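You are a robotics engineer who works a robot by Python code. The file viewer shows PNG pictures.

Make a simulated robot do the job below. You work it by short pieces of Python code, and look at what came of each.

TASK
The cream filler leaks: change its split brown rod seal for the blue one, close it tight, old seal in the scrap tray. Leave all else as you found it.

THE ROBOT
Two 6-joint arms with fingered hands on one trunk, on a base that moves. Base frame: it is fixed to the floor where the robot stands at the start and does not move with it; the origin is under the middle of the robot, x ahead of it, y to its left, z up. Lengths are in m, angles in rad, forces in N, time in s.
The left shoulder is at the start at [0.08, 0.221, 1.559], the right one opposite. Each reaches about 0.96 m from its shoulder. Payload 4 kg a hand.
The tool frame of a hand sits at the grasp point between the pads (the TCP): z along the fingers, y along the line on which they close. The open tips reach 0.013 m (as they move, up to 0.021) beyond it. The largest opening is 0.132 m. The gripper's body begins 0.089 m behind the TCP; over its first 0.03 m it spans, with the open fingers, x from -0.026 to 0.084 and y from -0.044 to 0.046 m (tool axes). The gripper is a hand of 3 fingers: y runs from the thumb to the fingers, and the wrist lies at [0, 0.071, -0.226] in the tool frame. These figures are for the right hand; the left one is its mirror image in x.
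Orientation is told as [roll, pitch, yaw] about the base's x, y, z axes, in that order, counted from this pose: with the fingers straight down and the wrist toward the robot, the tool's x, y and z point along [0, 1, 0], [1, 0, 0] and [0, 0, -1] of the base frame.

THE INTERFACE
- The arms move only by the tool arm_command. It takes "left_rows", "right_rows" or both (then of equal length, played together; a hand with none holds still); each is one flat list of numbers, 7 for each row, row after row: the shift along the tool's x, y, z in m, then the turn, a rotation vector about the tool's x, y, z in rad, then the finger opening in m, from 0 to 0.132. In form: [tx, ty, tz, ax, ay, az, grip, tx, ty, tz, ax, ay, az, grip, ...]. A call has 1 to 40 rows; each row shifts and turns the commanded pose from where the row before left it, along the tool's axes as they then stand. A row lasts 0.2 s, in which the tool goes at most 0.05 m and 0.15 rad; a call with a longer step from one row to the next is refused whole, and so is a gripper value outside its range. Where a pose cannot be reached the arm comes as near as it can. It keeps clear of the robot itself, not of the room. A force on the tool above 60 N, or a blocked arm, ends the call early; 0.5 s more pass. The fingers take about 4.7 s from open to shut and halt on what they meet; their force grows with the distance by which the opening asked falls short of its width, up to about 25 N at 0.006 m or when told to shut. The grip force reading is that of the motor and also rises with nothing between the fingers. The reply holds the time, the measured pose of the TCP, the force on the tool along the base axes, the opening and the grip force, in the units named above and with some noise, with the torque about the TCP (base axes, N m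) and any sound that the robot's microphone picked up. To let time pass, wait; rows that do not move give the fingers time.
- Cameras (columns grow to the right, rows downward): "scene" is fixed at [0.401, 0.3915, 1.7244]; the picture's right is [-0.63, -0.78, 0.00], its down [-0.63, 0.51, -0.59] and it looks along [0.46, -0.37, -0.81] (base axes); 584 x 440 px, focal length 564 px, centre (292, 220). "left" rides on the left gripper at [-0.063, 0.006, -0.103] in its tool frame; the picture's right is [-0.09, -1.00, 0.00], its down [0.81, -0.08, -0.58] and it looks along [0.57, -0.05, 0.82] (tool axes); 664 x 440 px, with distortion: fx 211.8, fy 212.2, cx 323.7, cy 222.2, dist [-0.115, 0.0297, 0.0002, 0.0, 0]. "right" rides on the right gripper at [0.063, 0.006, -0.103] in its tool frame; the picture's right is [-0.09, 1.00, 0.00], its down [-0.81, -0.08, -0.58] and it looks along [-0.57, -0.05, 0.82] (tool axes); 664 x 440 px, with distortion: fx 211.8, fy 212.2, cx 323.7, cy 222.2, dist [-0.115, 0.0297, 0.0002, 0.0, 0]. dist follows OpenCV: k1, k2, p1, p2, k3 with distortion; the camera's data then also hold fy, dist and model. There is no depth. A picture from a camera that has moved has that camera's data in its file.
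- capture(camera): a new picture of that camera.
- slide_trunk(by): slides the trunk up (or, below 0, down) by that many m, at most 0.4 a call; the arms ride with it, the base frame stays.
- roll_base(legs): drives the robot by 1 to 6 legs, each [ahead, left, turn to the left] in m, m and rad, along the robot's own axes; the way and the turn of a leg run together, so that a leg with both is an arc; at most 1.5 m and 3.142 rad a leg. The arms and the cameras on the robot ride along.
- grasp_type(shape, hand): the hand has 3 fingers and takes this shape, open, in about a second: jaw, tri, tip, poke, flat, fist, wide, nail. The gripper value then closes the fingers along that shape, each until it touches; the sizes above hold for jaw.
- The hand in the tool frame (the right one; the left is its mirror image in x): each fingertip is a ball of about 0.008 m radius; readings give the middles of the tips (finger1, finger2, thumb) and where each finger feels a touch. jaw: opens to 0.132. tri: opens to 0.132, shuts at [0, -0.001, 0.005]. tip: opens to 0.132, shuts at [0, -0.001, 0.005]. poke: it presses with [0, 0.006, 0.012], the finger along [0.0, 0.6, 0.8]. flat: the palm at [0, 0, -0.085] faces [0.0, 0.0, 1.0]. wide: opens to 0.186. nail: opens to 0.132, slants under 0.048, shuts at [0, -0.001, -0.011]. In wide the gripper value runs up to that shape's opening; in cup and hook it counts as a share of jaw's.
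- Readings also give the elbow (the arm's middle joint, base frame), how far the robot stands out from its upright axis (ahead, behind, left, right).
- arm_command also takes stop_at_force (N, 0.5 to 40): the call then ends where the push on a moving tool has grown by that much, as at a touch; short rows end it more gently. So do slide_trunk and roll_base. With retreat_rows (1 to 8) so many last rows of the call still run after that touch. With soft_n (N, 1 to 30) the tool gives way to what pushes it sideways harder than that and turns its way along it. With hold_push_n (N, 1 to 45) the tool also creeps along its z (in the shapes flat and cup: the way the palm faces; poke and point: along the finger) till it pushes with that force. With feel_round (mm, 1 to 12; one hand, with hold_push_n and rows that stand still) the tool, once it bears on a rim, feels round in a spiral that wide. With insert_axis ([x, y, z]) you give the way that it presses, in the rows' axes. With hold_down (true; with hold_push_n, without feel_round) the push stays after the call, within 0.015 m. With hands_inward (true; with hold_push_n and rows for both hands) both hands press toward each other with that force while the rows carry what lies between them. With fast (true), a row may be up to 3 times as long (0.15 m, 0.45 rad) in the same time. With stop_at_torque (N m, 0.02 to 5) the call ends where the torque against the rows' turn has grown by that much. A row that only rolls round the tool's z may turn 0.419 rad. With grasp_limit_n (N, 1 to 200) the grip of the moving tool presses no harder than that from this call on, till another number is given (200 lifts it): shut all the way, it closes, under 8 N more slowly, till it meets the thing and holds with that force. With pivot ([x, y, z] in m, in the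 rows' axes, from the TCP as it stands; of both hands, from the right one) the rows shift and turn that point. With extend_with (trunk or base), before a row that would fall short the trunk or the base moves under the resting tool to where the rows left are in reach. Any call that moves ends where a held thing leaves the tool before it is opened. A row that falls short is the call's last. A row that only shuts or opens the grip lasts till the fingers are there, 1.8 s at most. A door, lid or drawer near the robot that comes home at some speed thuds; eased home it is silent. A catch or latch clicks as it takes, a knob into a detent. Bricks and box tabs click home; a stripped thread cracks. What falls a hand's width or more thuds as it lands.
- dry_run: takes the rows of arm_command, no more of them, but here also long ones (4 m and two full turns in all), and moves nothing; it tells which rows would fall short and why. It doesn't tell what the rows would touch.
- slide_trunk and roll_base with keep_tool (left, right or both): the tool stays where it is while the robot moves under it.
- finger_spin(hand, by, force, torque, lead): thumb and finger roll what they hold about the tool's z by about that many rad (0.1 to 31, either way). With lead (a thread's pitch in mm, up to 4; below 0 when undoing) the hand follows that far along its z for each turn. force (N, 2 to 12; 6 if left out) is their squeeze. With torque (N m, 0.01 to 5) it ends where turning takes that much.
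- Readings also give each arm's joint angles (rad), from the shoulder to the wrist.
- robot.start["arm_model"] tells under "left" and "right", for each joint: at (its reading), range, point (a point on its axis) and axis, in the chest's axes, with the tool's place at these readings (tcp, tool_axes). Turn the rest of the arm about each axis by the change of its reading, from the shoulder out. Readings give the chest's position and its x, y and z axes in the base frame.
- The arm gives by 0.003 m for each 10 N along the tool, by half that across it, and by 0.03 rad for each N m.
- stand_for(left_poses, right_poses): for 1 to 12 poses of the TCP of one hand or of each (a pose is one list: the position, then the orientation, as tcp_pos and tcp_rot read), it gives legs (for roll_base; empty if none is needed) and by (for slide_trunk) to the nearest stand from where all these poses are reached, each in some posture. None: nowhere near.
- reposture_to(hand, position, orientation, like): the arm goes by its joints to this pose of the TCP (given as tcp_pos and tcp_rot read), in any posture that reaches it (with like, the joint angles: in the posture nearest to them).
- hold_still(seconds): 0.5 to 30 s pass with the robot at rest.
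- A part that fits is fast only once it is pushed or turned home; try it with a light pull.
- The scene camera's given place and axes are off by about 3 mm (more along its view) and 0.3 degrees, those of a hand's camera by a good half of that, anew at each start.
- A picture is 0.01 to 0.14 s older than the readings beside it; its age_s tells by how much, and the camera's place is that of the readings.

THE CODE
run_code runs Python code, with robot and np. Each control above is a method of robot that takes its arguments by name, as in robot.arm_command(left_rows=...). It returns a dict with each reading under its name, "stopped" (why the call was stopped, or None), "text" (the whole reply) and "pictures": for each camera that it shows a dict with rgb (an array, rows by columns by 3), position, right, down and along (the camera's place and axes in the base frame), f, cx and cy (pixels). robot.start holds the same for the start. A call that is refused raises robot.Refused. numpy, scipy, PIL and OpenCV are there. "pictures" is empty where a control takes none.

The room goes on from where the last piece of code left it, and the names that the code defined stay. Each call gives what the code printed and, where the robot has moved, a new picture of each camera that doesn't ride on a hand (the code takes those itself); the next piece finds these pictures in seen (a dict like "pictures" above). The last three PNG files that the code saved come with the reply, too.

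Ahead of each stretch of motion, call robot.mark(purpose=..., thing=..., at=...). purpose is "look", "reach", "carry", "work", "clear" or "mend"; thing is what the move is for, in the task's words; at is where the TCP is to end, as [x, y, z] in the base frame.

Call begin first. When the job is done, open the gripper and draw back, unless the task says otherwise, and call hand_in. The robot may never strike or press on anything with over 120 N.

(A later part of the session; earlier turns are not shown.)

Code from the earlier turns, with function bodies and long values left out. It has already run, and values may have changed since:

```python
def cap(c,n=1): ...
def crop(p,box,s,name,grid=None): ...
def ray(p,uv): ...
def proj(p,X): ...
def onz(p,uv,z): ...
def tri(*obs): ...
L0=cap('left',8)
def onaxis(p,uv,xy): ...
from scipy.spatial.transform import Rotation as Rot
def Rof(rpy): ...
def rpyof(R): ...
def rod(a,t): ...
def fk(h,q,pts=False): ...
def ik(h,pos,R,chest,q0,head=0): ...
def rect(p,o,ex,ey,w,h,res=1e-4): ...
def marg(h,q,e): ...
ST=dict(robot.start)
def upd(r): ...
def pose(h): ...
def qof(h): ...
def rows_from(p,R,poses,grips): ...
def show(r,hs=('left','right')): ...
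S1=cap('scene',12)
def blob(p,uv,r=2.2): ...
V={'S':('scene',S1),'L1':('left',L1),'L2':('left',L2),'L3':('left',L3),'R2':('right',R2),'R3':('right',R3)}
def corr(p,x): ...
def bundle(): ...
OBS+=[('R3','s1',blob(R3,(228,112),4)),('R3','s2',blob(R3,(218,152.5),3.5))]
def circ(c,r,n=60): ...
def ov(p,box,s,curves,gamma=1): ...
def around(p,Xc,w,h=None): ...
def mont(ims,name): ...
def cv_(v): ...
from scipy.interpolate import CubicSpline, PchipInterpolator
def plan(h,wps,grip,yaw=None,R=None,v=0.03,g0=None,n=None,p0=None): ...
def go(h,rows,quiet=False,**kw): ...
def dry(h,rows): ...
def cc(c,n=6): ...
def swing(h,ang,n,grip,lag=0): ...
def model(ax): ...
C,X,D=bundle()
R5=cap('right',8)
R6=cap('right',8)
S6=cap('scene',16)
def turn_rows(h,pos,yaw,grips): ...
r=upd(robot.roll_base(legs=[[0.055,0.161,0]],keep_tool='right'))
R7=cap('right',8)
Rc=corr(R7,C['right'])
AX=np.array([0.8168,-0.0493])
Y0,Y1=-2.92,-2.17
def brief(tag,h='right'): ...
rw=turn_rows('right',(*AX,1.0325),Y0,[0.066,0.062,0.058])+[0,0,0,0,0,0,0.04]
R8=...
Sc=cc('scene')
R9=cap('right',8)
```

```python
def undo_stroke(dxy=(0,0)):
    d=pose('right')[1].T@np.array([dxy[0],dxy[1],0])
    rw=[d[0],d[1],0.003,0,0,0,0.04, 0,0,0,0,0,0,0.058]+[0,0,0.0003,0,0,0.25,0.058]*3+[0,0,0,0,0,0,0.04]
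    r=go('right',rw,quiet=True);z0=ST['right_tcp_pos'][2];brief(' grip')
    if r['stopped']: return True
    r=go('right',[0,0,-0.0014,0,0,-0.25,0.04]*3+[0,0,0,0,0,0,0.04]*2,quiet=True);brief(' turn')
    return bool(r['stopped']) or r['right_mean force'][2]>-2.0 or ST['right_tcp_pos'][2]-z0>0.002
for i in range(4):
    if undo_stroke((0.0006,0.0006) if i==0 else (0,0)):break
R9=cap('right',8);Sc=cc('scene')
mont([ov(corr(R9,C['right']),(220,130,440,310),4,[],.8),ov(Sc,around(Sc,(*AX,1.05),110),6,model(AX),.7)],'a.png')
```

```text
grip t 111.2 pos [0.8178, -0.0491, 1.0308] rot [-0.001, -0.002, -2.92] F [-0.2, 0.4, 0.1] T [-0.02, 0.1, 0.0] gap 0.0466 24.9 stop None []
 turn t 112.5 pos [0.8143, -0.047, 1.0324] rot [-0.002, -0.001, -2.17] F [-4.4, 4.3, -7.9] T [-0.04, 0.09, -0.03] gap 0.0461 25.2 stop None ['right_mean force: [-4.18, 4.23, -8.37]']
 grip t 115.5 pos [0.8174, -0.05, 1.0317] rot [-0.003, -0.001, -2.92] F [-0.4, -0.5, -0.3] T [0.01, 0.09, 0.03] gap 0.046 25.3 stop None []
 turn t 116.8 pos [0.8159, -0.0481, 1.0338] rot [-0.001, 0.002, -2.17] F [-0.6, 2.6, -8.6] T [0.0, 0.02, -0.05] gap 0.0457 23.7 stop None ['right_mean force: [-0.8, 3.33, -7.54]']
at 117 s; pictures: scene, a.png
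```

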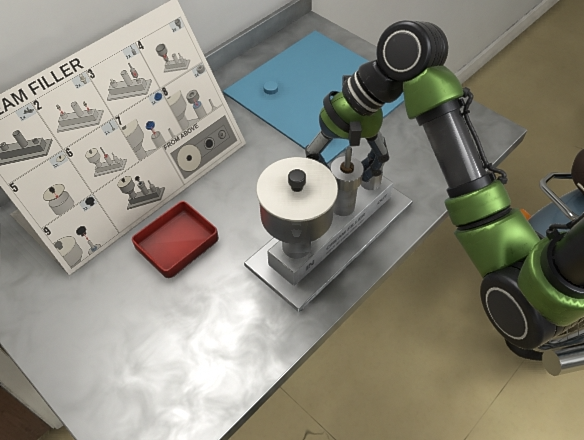

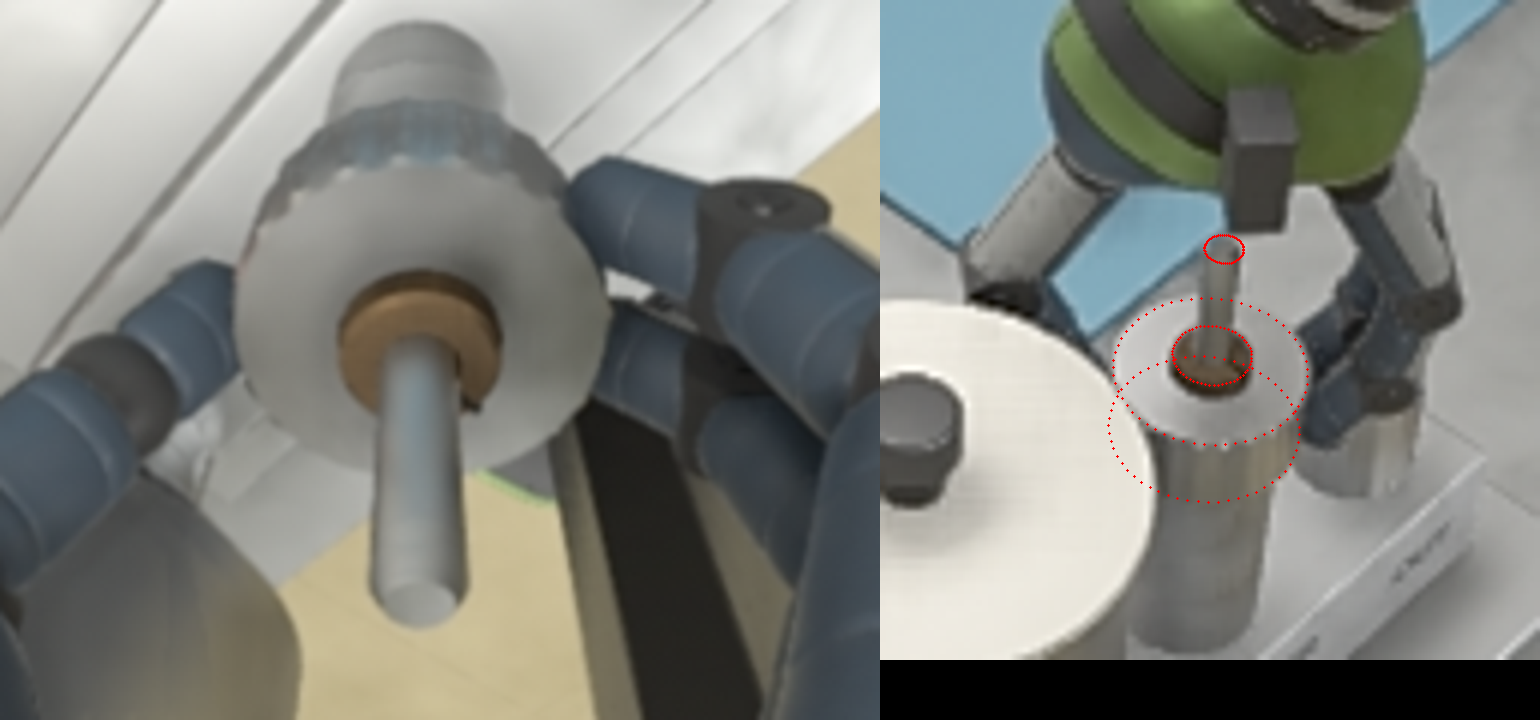

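```python
ims=[]
for nm,p in [('R5',R5),('R6',R6),('R7',R7),('R8',R8),('R9',R9)]:
    ims.append(ov(corr(p,C['right']),(312,150,336,225),12,[],.8))
mont(ims,'a.png')
S9=cap('scene',16)
for nm,s in [('S1',S1),('S6',S6),('S9',S9)]:
    print(nm,np.round(s['f32'][176:196,338:343].mean((1,2))))
for nm,s in [('S1',S1),('S6',S6),('S9',S9)]:
    print(nm,np.round(s['f32'][163:178,343:347].mean((1,2))))
```

```text
S1 [158. 158. 159. 150. 102.  75.  67.  69.  71.  73.  76.  77.  77.  77.
  78.  86.  87.  88.  89.  90.]
S6 [140. 141. 144. 123.  59.  48.  51.  51.  52.  54.  55.  56.  57.  57.
  58.  71.  71.  73.  76.  77.]
S9 [147. 150. 149. 101.  60.  55.  55.  54.  55.  56.  56.  56.  56.  57.
  62.  64.  65.  66.  69.  70.]
S1 [ 69.  69.  67.  65.  70.  76.  84.  84.  47.  37.  56. 113. 121. 118.
 116.]
S6 [ 61.  60.  53.  50.  46.  45.  47.  38.  19.  24.  70. 120. 110. 109.
 107.]
S9 [ 59.  60.  55.  52.  50.  49.  49.  32.  18.  36. 103. 127. 121. 119.
 117.]
at 117 s; pictures: a.png
```

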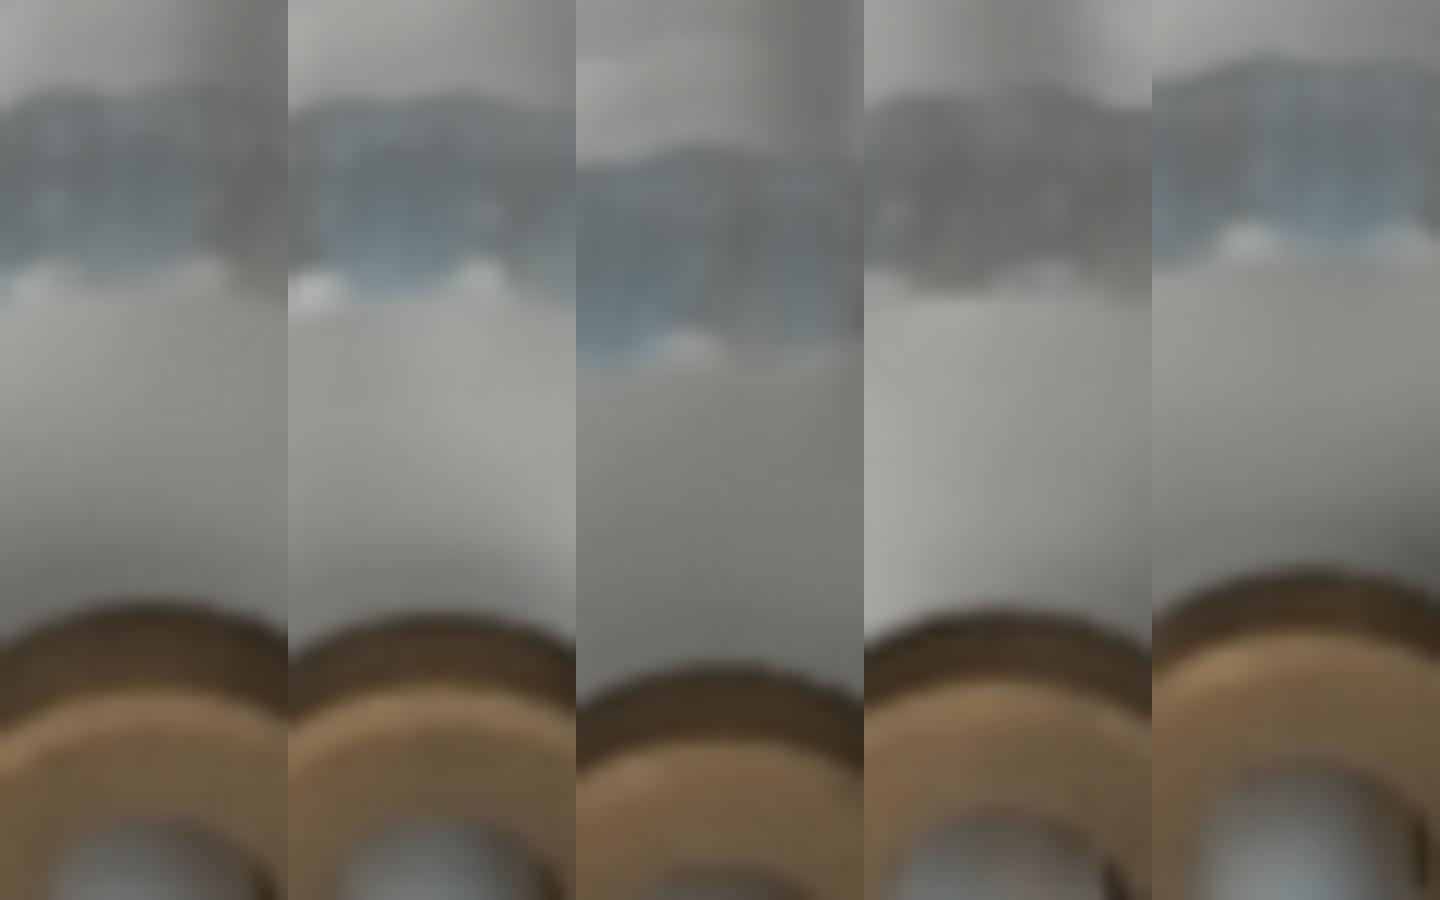

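```python
TURNED=4.0+3*0.75
def undo_stroke(dxy=(0,0)):
    d=pose('right')[1].T@np.array([dxy[0],dxy[1],0])
    rw=[d[0],d[1],0.003,0,0,0,0.04, 0,0,0,0,0,0,0.058]+[0,0,0.0002,0,0,0.25,0.058]*3+[0,0,0,0,0,0,0.04]
    rw+=[0,0,-0.0013,0,0,-0.25,0.04]*3+[0,0,0,0,0,0,0.04]*2
    r=go('right',rw,quiet=True);brief(' turn')
    return bool(r['stopped']) or r['right_mean force'][2]>-2.5
for i in range(6):
    done=undo_stroke();TURNED+=0.75
    if done:break
print(TURNED)
R9=cap('right',8);Sc=cc('scene')
mont([ov(corr(R9,C['right']),(220,130,440,310),4,[],.8),ov(Sc,around(Sc,(*AX,1.05),110),6,model(AX),.7)],'a.png')
```

```text
turn t 121.5 pos [0.8148, -0.048, 1.0345] rot [-0.006, 0.001, -2.169] F [-1.7, 4.7, -6.8] T [-0.03, 0.01, -0.04] gap 0.0448 21.6 stop None ['right_mean force: [-2.23, 4.55, -7.23]']
 turn t 125.8 pos [0.817, -0.0476, 1.033] rot [-0.007, 0.0, -2.175] F [-0.4, 2.8, -8.7] T [-0.01, 0.04, -0.08] gap 0.0456 25.0 stop None ['right_mean force: [-0.84, 3.16, -7.48]']
 turn t 130.0 pos [0.8156, -0.049, 1.0342] rot [-0.001, 0.0, -2.171] F [0.0, 3.7, -6.5] T [-0.04, 0.02, -0.08] gap 0.0455 23.6 stop None ['right_mean force: [-0.56, 4.78, -5.68]']
 turn t 134.3 pos [0.8158, -0.049, 1.0339] rot [-0.007, 0.0, -2.168] F [-3.6, 3.3, -8.9] T [0.0, 0.0, -0.07] gap 0.0462 24.3 stop None ['right_mean force: [-2.94, 3.98, -8.65]']
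 turn t 138.8 pos [0.8162, -0.0457, 1.0349] rot [-0.004, -0.001, -2.163] F [0.5, 4.0, -7.6] T [0.0, -0.01, -0.03] gap 0.0464 25.0 stop None ['right_mean force: [-1.53, 3.58, -7.84]']
 turn t 143.1 pos [0.8152, -0.0483, 1.0358] rot [-0.004, -0.001, -2.163] F [-2.8, 2.7, -6.1] T [-0.04, 0.04, -0.05] gap 0.0464 25.0 stop None ['right_mean force: [-3.05, 3.58, -6.4]']
10.75
at 143 s; pictures: scene, a.png
```

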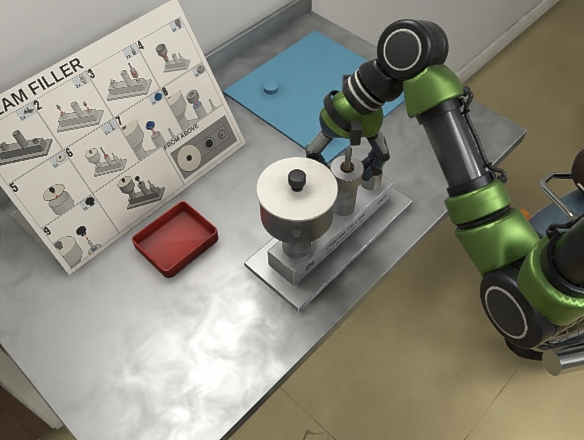

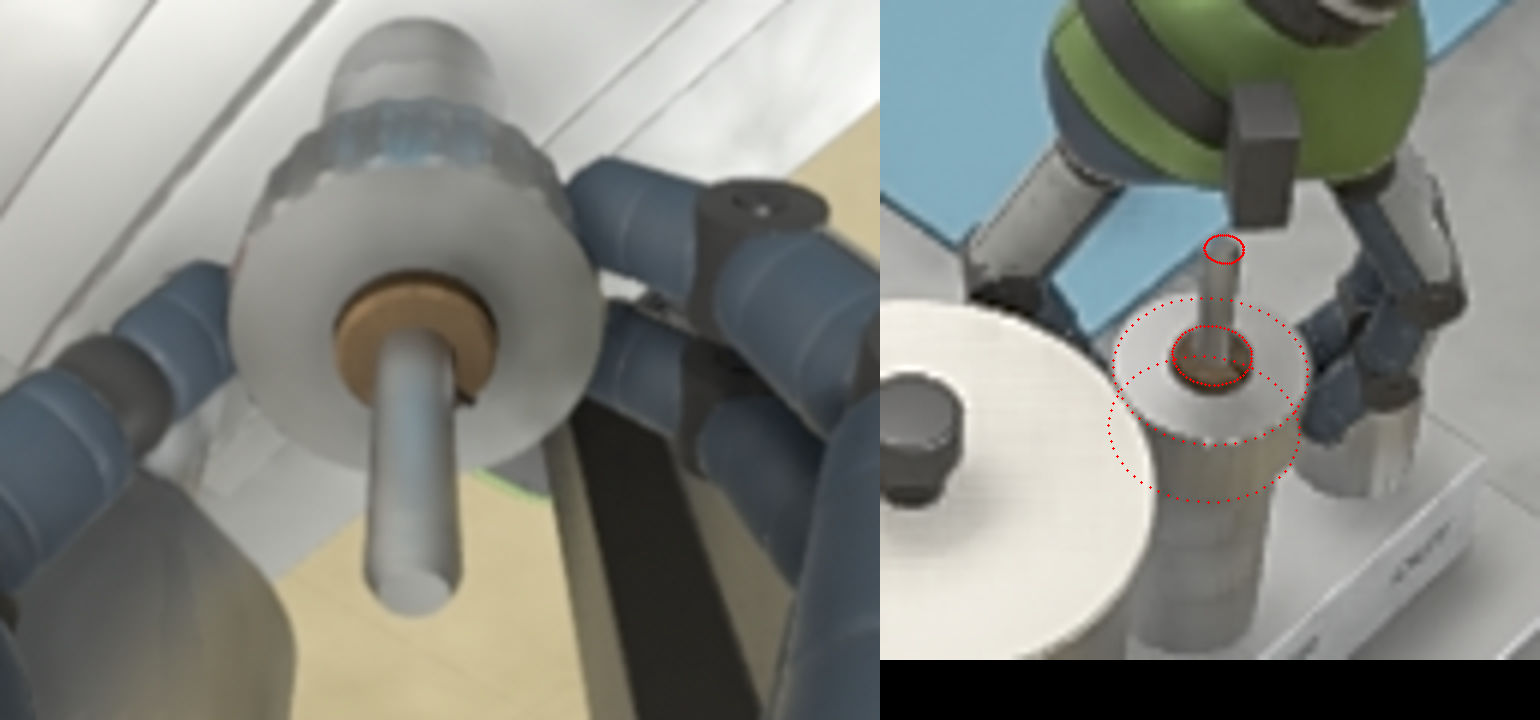

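```python
for i in range(5):
    done=undo_stroke((-0.0002,0.0004) if i==0 else (0,0));TURNED+=0.75
    if done:break
print(TURNED)
R9=cap('right',8);Sc=cc('scene')
mont([ov(corr(R9,C['right']),(220,130,440,310),4,[],.8),ov(Sc,around(Sc,(*AX,1.05),110),6,model(AX),.7)],'a.png')
```

```text
turn t 147.3 pos [0.8155, -0.0484, 1.036] rot [-0.004, 0.001, -2.165] F [-2.0, 3.8, -8.8] T [-0.03, 0.01, -0.05] gap 0.0455 22.8 stop None ['right_mean force: [-2.4, 3.46, -7.91]']
 turn t 151.9 pos [0.8158, -0.0483, 1.0352] rot [-0.003, 0.0, -2.169] F [1.5, 4.5, -9.5] T [-0.06, 0.05, -0.04] gap 0.0455 23.5 stop None ['right_mean force: [-0.16, 3.64, -8.47]']
 turn t 156.2 pos [0.8152, -0.048, 1.0354] rot [-0.008, -0.002, -2.167] F [-3.0, 3.1, -6.5] T [-0.1, 0.08, -0.03] gap 0.0462 25.1 stop None ['right_mean force: [-3.32, 3.49, -6.43]']
 turn t 160.2 pos [0.8156, -0.0471, 1.0372] rot [-0.001, 0.001, -2.175] F [-2.4, 3.6, -5.8] T [-0.06, 0.07, -0.01] gap 0.0466 24.6 stop None ['right_mean force: [-2.55, 3.26, -5.89]']
 turn t 164.2 pos [0.815, -0.0469, 1.0359] rot [-0.003, 0.001, -2.173] F [-1.4, 4.5, -6.6] T [-0.01, -0.01, -0.06] gap 0.046 24.7 stop None ['right_mean force: [-2.5, 4.3, -6.66]']
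14.5
at 164 s; pictures: scene, a.png
```

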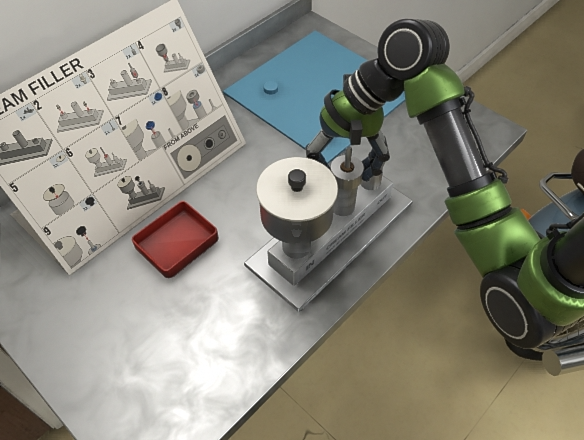

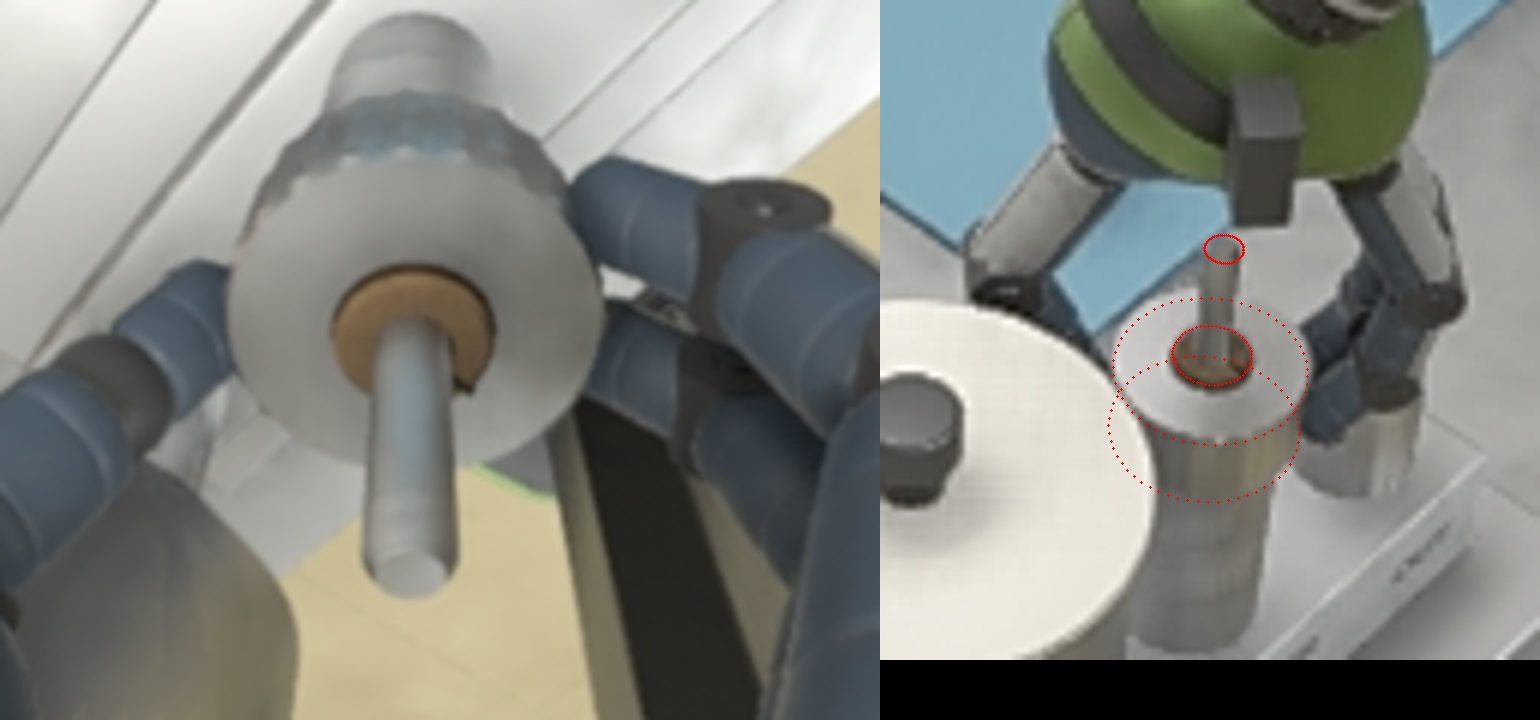

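```python
for i in range(4):
    done=undo_stroke();TURNED+=0.75
    if done:break
print(TURNED)
R10=cap('right',8);Sc=cc('scene')
mont([ov(corr(R10,C['right']),(220,130,440,310),4,[],.8),ov(Sc,around(Sc,(*AX,1.05),110),6,model(AX),.7)],'a.png')
```

```text
turn t 168.2 pos [0.8152, -0.0469, 1.0373] rot [-0.008, 0.001, -2.172] F [-2.3, 2.4, -6.4] T [-0.07, 0.07, -0.06] gap 0.0458 25.0 stop None ['right_mean force: [-2.51, 2.34, -5.8]']
 turn t 172.5 pos [0.8149, -0.048, 1.0376] rot [-0.001, -0.001, -2.169] F [-3.1, 4.7, -3.5] T [-0.08, 0.08, -0.05] gap 0.0453 23.4 stop None ['right_mean force: [-2.88, 4.54, -4.44]']
 turn t 177.2 pos [0.8148, -0.0482, 1.0376] rot [-0.006, 0.002, -2.171] F [-2.7, 2.9, -4.5] T [-0.07, 0.08, -0.05] gap 0.0447 21.2 stop None ['right_mean force: [-2.14, 3.13, -4.83]']
 turn t 181.8 pos [0.8149, -0.0481, 1.0379] rot [-0.008, 0.002, -2.171] F [-3.1, 3.0, -5.8] T [0.01, 0.01, -0.03] gap 0.0447 21.5 stop None ['right_mean force: [-2.4, 2.95, -6.13]']
17.5
at 182 s; pictures: scene, a.png
```

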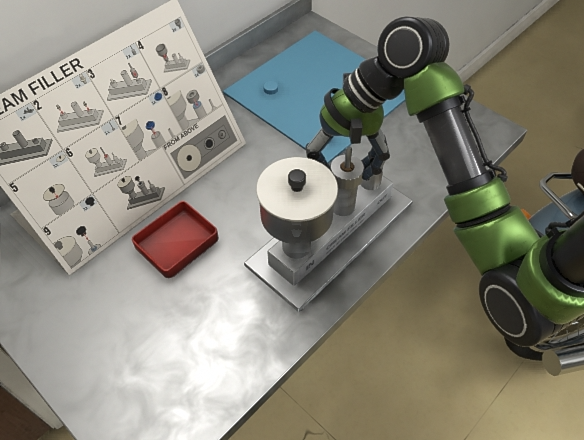

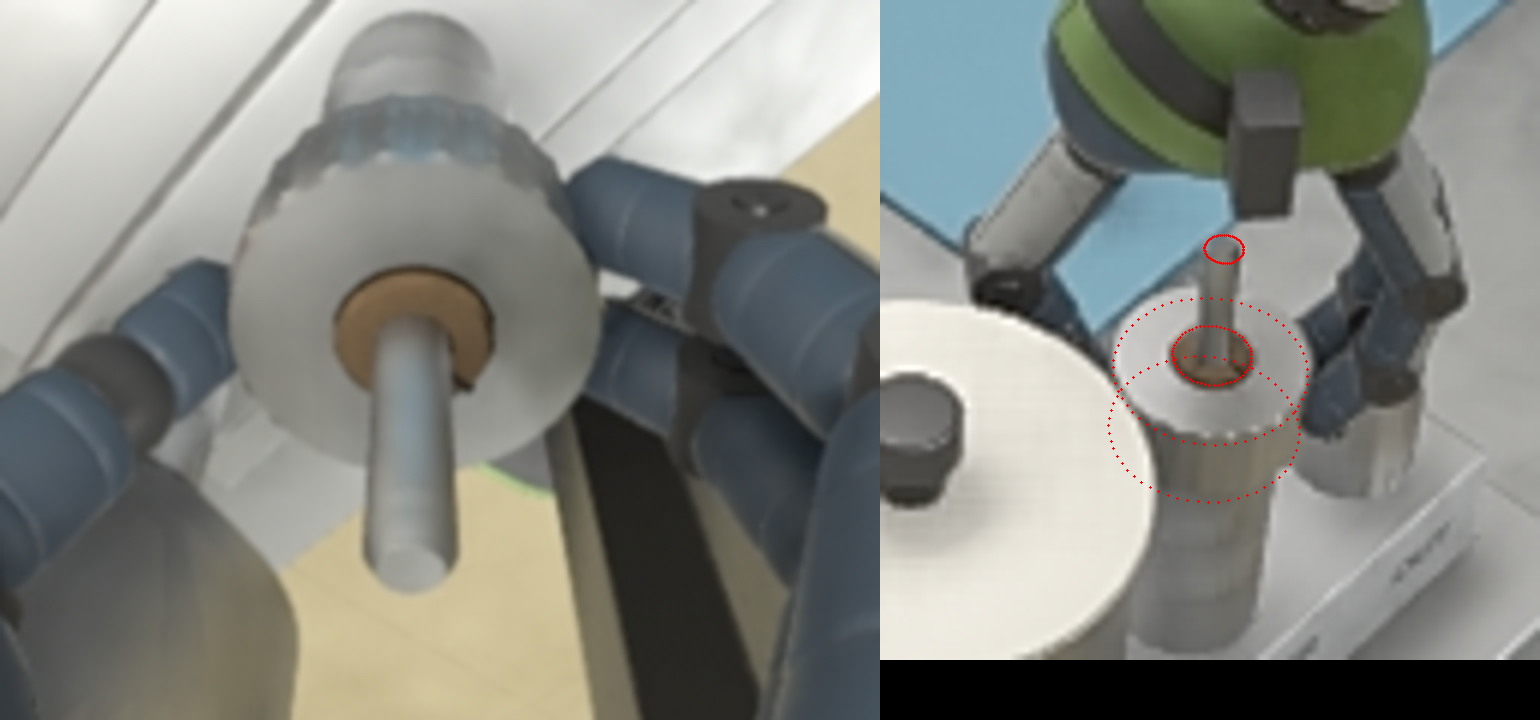

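```python
def undo_stroke(first=False):
    e=np.array([-0.0007,0.001,0]);d=pose('right')[1].T@(-e*(not first));f=Rof([0,0,-2.67]).T@e/3
    rw=[d[0],d[1],0.003 if first else 0.0038,0,0,0,0.04, 0,0,0,0,0,0,0.058]+[0,0,0.0002,0,0,0.25,0.058]*3+[0,0,0,0,0,0,0.038]
    rw+=[f[0],f[1],-0.0016,0,0,-0.25,0.038]*3+[0,0,0,0,0,0,0.038]*2
    if not first: rw[6]=0.038
    r=go('right',rw,quiet=True);brief(' turn')
    return bool(r['stopped']) or r['right_mean force'][2]>-3.5
for i in range(4):
    done=undo_stroke(i==0);TURNED+=0.75
    if done:break
print(TURNED)
R11=cap('right',8);Sc=cc('scene')
mont([ov(corr(R11,C['right']),(220,130,440,310),4,[],.8),ov(Sc,around(Sc,(*AX,1.05),110),6,model(AX),.7)],'a.png')
```

```text
turn t 186.1 pos [0.8149, -0.0487, 1.0391] rot [-0.003, 0.004, -2.17] F [4.2, 1.4, -7.6] T [-0.08, 0.03, -0.05] gap 0.0455 25.1 stop None ['right_mean force: [2.77, 2.22, -6.94]']
 turn t 190.1 pos [0.8161, -0.0473, 1.0428] rot [-0.002, 0.005, -2.171] F [0.7, 0.4, -1.3] T [-0.02, -0.02, 0.01] gap 0.0459 25.0 stop None ['right_mean force: [-0.14, 0.39, -1.15]']
19.0
at 190 s; pictures: scene, a.png
```

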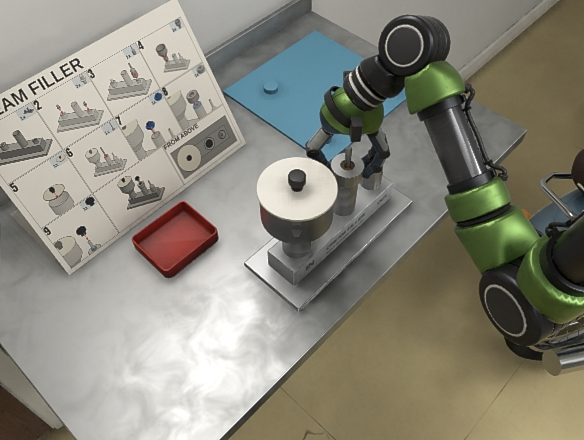

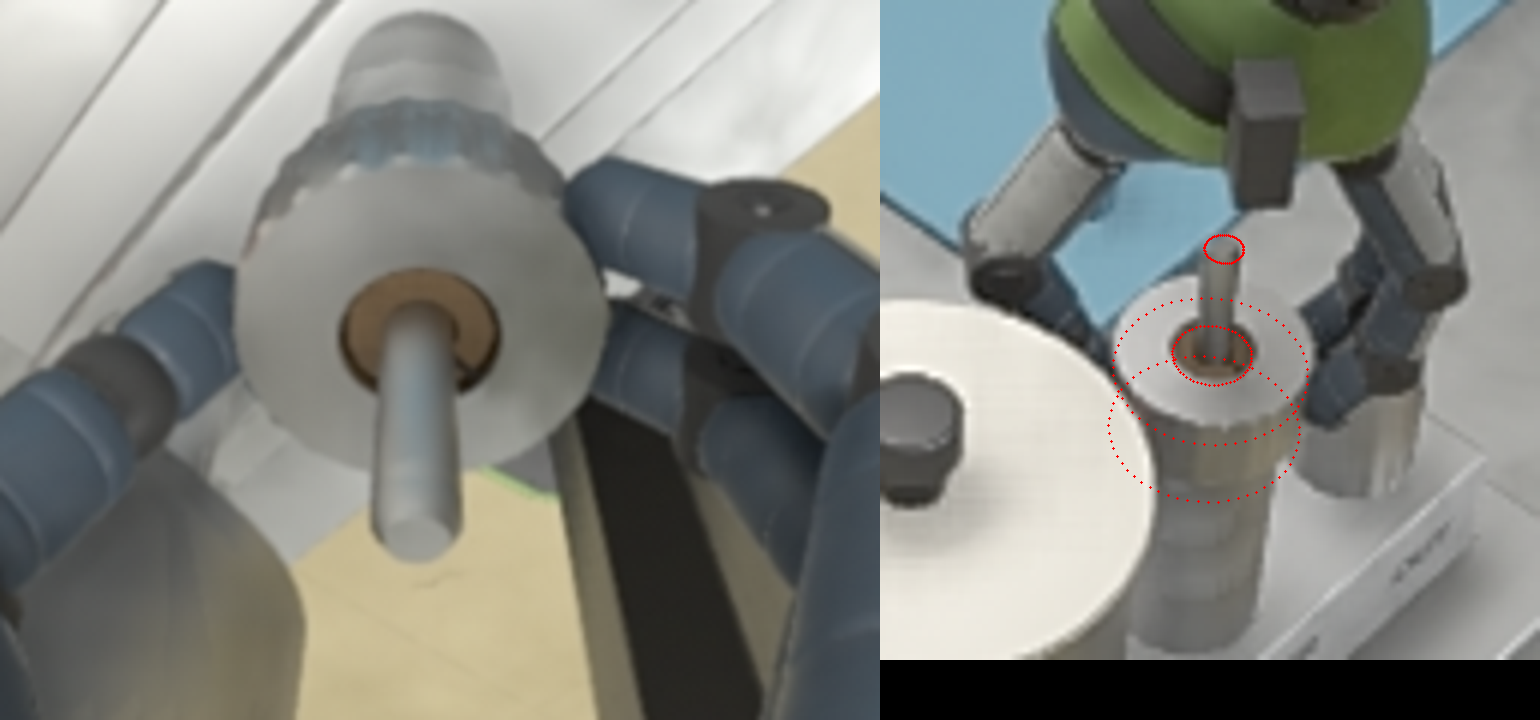

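```python
CAPFREE=pose('right');Rcapfree=R11
CP=np.array([0.997,-0.298])
robot.mark(purpose='carry',thing="screw cap over the rod seal",at=[*CP.tolist(),0.907])
p,R=pose('right')
def path_rows(h,pts,yaws,grips):
    if np.isscalar(grips):grips=[grips]*len(pts)
    return rows_from(*pose(h),[(np.array(a,float),Rof([0,0,y])) for a,y in zip(pts,yaws)],grips)
def spl(W,n,ease=0.55):
    W=np.array(W,float);d=np.r_[0,np.cumsum(np.linalg.norm(np.diff(W,axis=0),axis=1))];s=np.linspace(0,1,n+1)[1:];s=(1-ease)*s+ease*(3*s**2-2*s**3)
    return list(PchipInterpolator(d/d[-1],W)(s)),s
up=[p+[0,0,z] for z in [0.006,0.014,0.025,0.04,0.056,0.07]];yu=[-2.17,-2.17,-2.22,-2.32,-2.42,-2.5]
pts,s=spl([up[-1],(0.835,-0.072,1.121),(0.89,-0.145,1.105),(0.985,-0.28,0.98),(*CP,0.922)],14)
rw=path_rows('right',up+pts,yu+list(-2.5-0.45*s),0.038)
if dry('right',rw): go('right',rw)
R12=cap('right',8);Sc=cc('scene')
crop(R12,(0,0,664,440),2,'b.png',50)
mont([ov(Sc,around(Sc,(*AX,1.05),80),8,[],.8),ov(Sc,around(Sc,(*CP,0.91),110),6,[],.8)],'a.png')
```

```text
every row is in reach
t 195.4 stopped: None
  right_tcp_pos: [0.9966, -0.2992, 0.9235]
  right_tcp_rot: [0.006, -0.004, -2.95]
  right_contact_force: [-0.2, 0.0, -1.5]
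  right_wrist_torque: [0.03, 0.0, 0.03]
  right_finger_gap: 0.0459
  right_grip_force: 25.0
  right_shape: tip
  right_fingertips: [[0.0123, 0.0304, 0.0051], [-0.0121, 0.0325, 0.005], [0.0003, -0.0293, 0.0033]]
  right_touch: [[0.0093, 0.0261, 0.0055], [-0.0088, 0.0267, 0.0049], [0.0008, -0.0236, 0.0032]]
  right_joint angles: [0.798, 0.515, 0.0, 1.124, 0.469, -1.108, 2.356]
  right joints allow a turn about the tool's z of: [0.524, -1.222]
  robot x, y, heading: [0.2909, 0.1435, 0.301]
  chest position: [0.2929, 0.1428, 1.474]
at 195 s; pictures: scene, b.png, a.png
```

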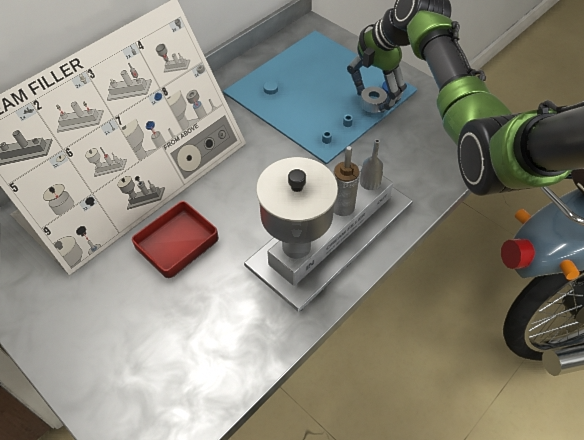

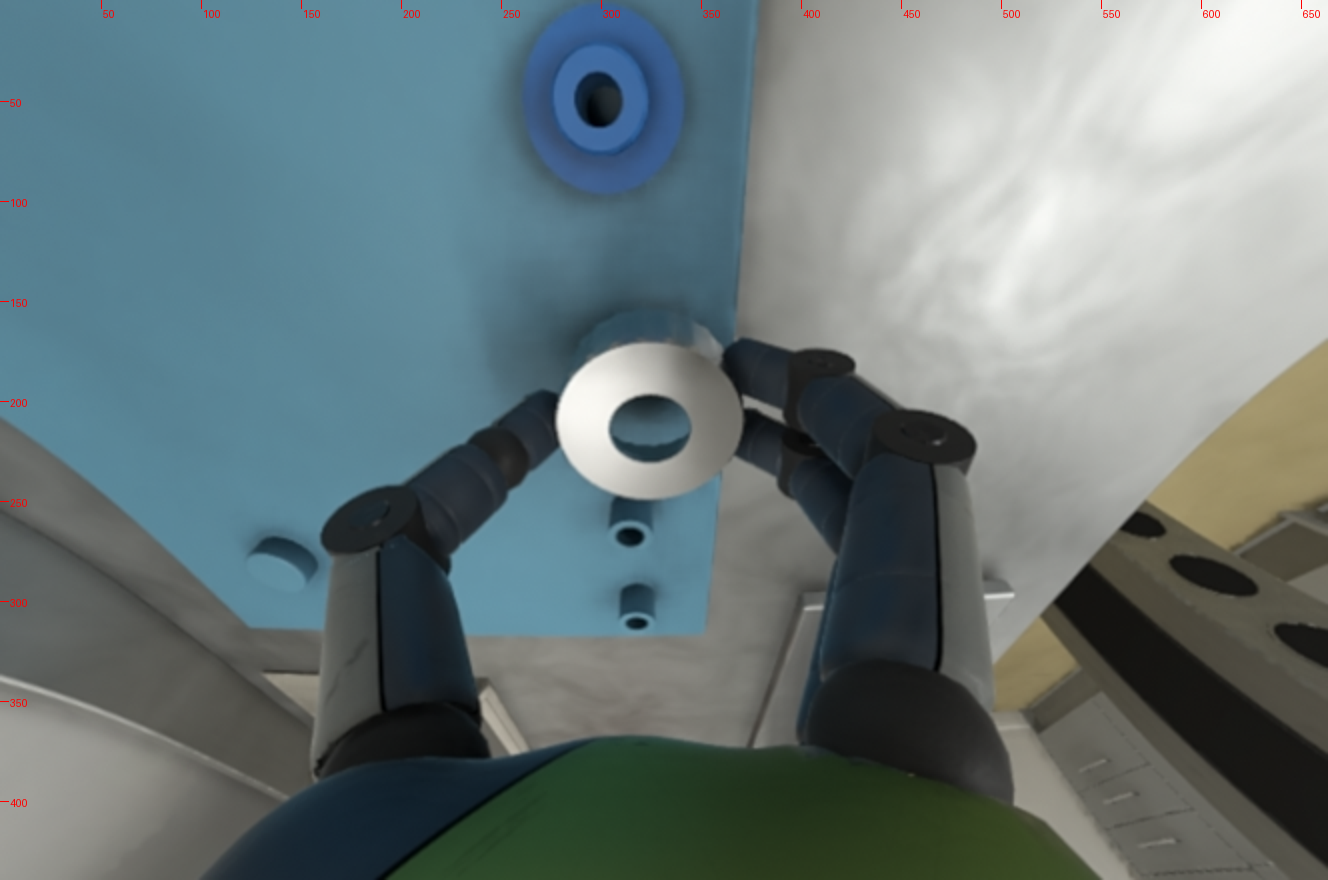

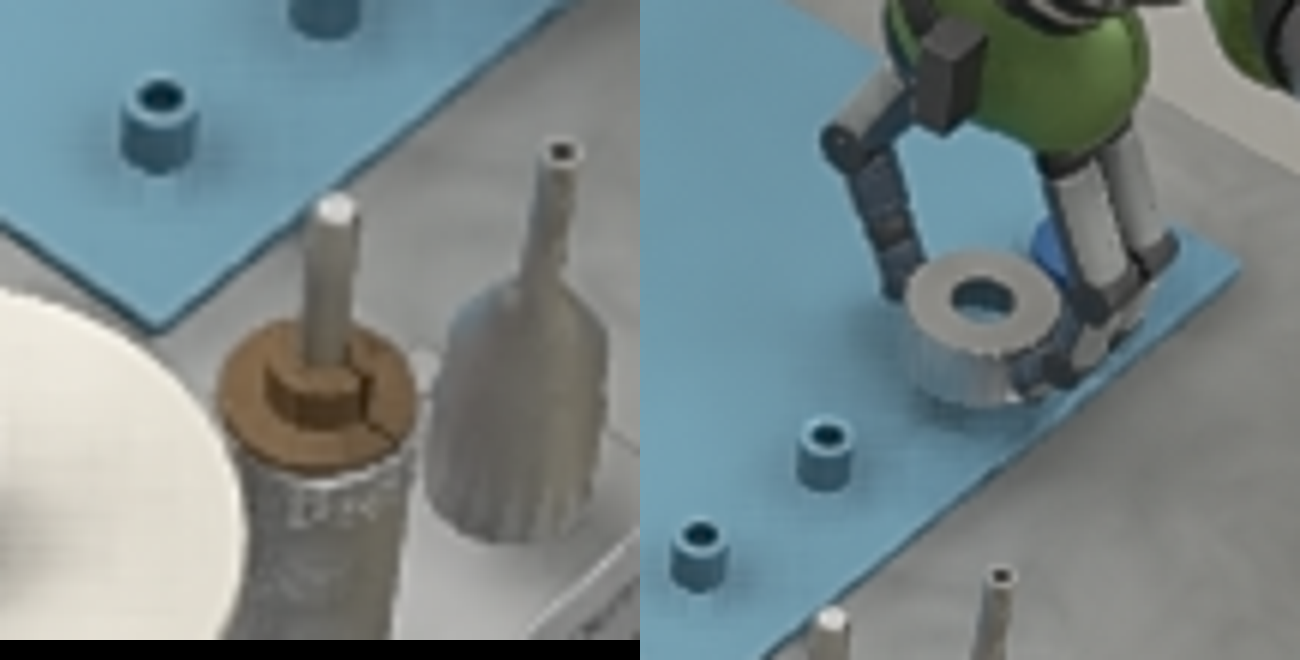

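```python
S12=cap('scene',16)
p,R=pose('right');CP=np.array([1.008,-0.296])
robot.mark(purpose='carry',thing="screw cap over the rod seal",at=[*CP.tolist(),0.907])
pts=[(1.003,-0.2975,0.919),(*CP,0.914)]+[(*CP,z) for z in np.arange(0.911,0.896,-0.002)]
r=go('right',path_rows('right',pts,[-2.95]*len(pts),0.038),stop_at_force=3)
V['R12']=('right',R12);OBS+=[('R12','blue',np.array([298.8,49.3])),('R12','s1',blob(R12,(314.7,267.7),7)),('R12','s2',blob(R12,(318,311),5))]
C,X,D=bundle();print(C,X)
def sealm(c,zt): return [circ((*c[:2],zt+dz),r) for dz,r in [(0,.0053),(0,.0105),(-0.011,.0105),(-0.011,.02),(-0.014,.02)]]
Sc=corr(S12,C['scene'])
mont([ov(Sc,around(Sc,(*AX,1.04),50),12,sealm(AX,1.042),.8),ov(cv_('S'),around(cv_('S'),X['blue'],40),15,sealm(X['blue'],X['blue'][2]),.8)],'a.png')
mont([ov(cv_('R12'),(245,0,355,110),6,sealm(X['blue'],X['blue'][2]),.8),ov(cv_('L3'),around(cv_('L3'),X['blue'],30),20,sealm(X['blue'],X['blue'][2]),.8)],'b.png')
```

```text
t 197.7 stopped: stopped in row 8 (right hand): the force on the tool changed by as much as was asked; the commanded pose now lies on the row's line, as far along as the tool got
  right_tcp_pos: [1.0079, -0.2949, 0.9069]
  right_tcp_rot: [-0.004, 0.0, -2.952]
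  right_contact_force: [0.6, -0.1, 0.4]
  right_wrist_torque: [-0.02, -0.01, 0.0]
  right_finger_gap: 0.0459
  right_grip_force: 24.8
  right_shape: tip
  right_fingertips: [[0.0123, 0.0304, 0.0051], [-0.0121, 0.0325, 0.005], [0.0003, -0.0293, 0.0033]]
  right_touch: [[0.0096, 0.0253, 0.0047], [-0.008, 0.0275, 0.0043], [0.0006, -0.0238, 0.0022]]
  right_joint angles: [0.785, 0.55, 0.0, 1.016, 0.489, -1.04, 2.334]
  right joints allow a turn about the tool's z of: [0.524, -0.873]
  robot x, y, heading: [0.2908, 0.1435, 0.3]
  chest position: [0.2929, 0.1427, 1.474]
  stopped in row 8 (right hand): the force on the tool changed by as much as was asked; the commanded pose now lies on the row's line, as far along as the tool got
res [-0.22 -0.06  0.13 -0.02 -0.01 -0.02  0.11  0.12  0.01 -0.02  0.   -0.04
 -0.1   0.06  0.04  0.08 -0.06  0.06  0.04  0.03 -0.06 -0.1   0.15 -0.06
 -0.05  0.07  0.1  -0.08  0.06  0.    0.21  0.15  0.06  0.22 -0.28 -0.19
  0.04  0.05  0.07 -0.04 -0.05  0.   -0.02 -0.06  0.11  0.02 -0.13  0.03
 -0.09 -0.05]
{'scene': array([-0.004 , -0.0002,  0.0041, -0.0045, -0.0001,  0.0058]), 'left': array([-0.0009, -0.0011,  0.001 , -0.0001,  0.0024, -0.001 ]), 'right': array([ 0.0002,  0.0007, -0.0025,  0.0002,  0.0008, -0.0032])} {'noz': array([ 0.8256, -0.1235,  1.0436]), 's1': array([ 0.997 , -0.2306,  0.904 ]), 's2': array([ 0.9888, -0.166 ,  0.9041]), 'blue': array([ 1.0153, -0.3753,  0.9096])}
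at 198 s; pictures: scene, a.png, b.png
```

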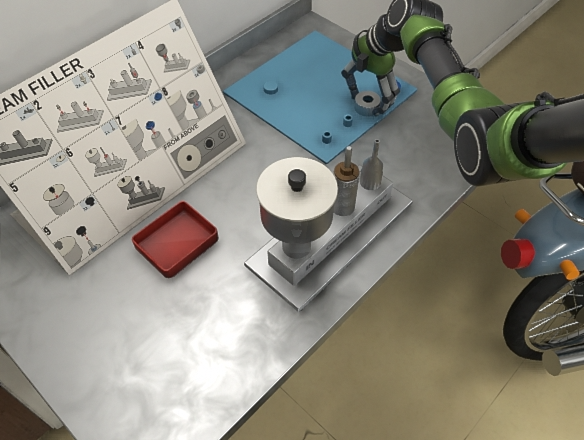

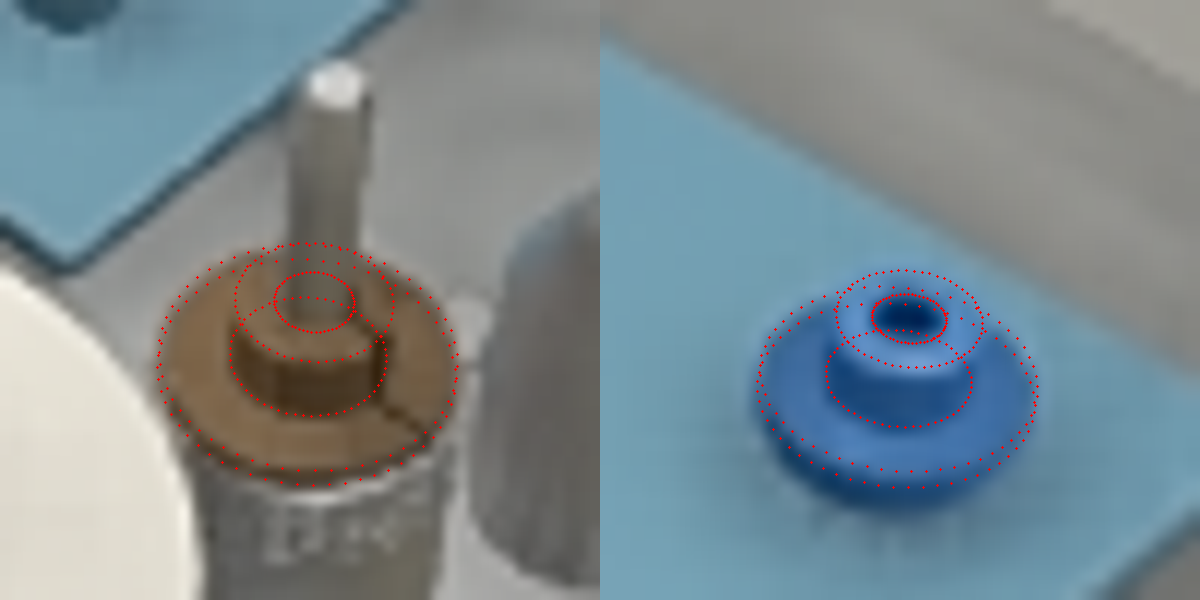

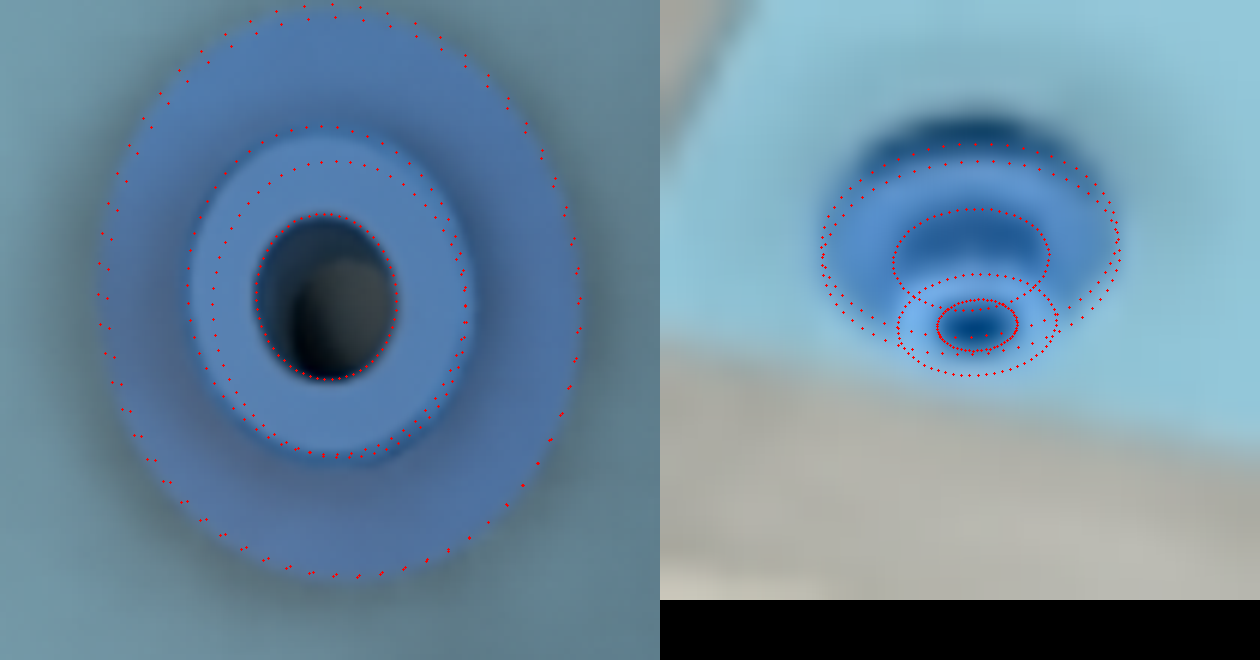

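```python
CAPDOWN=pose('right')
robot.mark(purpose='clear',thing="screw cap over the rod seal",at=[*CP.tolist(),0.94])
go('right',[0,0,0,0,0,0,0.06],quiet=True)
Rcapdown=cap('right',6)
AX=np.array([0.8160,-0.0488]);yS=-2.55
SG=np.r_[AX,1.0435]-0.002*Rof([0,0,yS])[:,1]
robot.mark(purpose='reach',thing="split brown rod seal",at=SG.tolist())
p,R=pose('right')
up=[p+[0,0,z] for z in [0.008,0.025]]
pts,s=spl([up[-1],(0.99,-0.275,0.99),(0.89,-0.14,1.10),(0.835,-0.066,1.112),SG+[0.002,-0.002,0.05],SG+[0,0,0.014]],16)
rw=path_rows('right',up+pts,[-2.95]*2+list(-2.95+(yS+2.95)*np.clip(s*1.3,0,1)),[0.06]*2+list(0.06-0.028*np.clip(s*1.1,0,1)))
if dry('right',rw): go('right',rw)
R13=cap('right',8);Sc=cc('scene');Rc=corr(R13,C['right'])
def sealm(c,zt): return [circ((*c[:2],zt+dz),r) for dz,r in [(0,.0055),(0,.0108),(-0.011,.0108),(-0.011,.02),(-0.014,.02)]]
mont([ov(Rc,(250,140,400,290),5,sealm(AX,1.042),.8),ov(Sc,around(Sc,(*AX,1.05),75),10,sealm(AX,1.042),.7)],'a.png')
```

```text
every row is in reach
t 203.8 stopped: None
  right_tcp_pos: [0.8173, -0.0463, 1.0583]
  right_tcp_rot: [0.0, 0.0, -2.548]
  right_contact_force: [-0.1, 0.8, -0.6]
  right_wrist_torque: [-0.01, -0.04, 0.03]
  right_finger_gap: 0.0323
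  right_grip_force: 0.0
  right_shape: tip
  right_fingertips: [[0.0125, 0.024, 0.0063], [-0.0111, 0.0242, 0.0052], [0.0002, -0.0244, 0.0043]]
  right_joint angles: [0.433, 0.002, 0.0, 2.25, 0.443, -1.677, 2.597]
  right joints allow a turn about the tool's z of: [0.349, -0.698]
  robot x, y, heading: [0.2908, 0.1435, 0.301]
  chest position: [0.291, 0.1439, 1.4733]
at 204 s; pictures: scene, a.png
```

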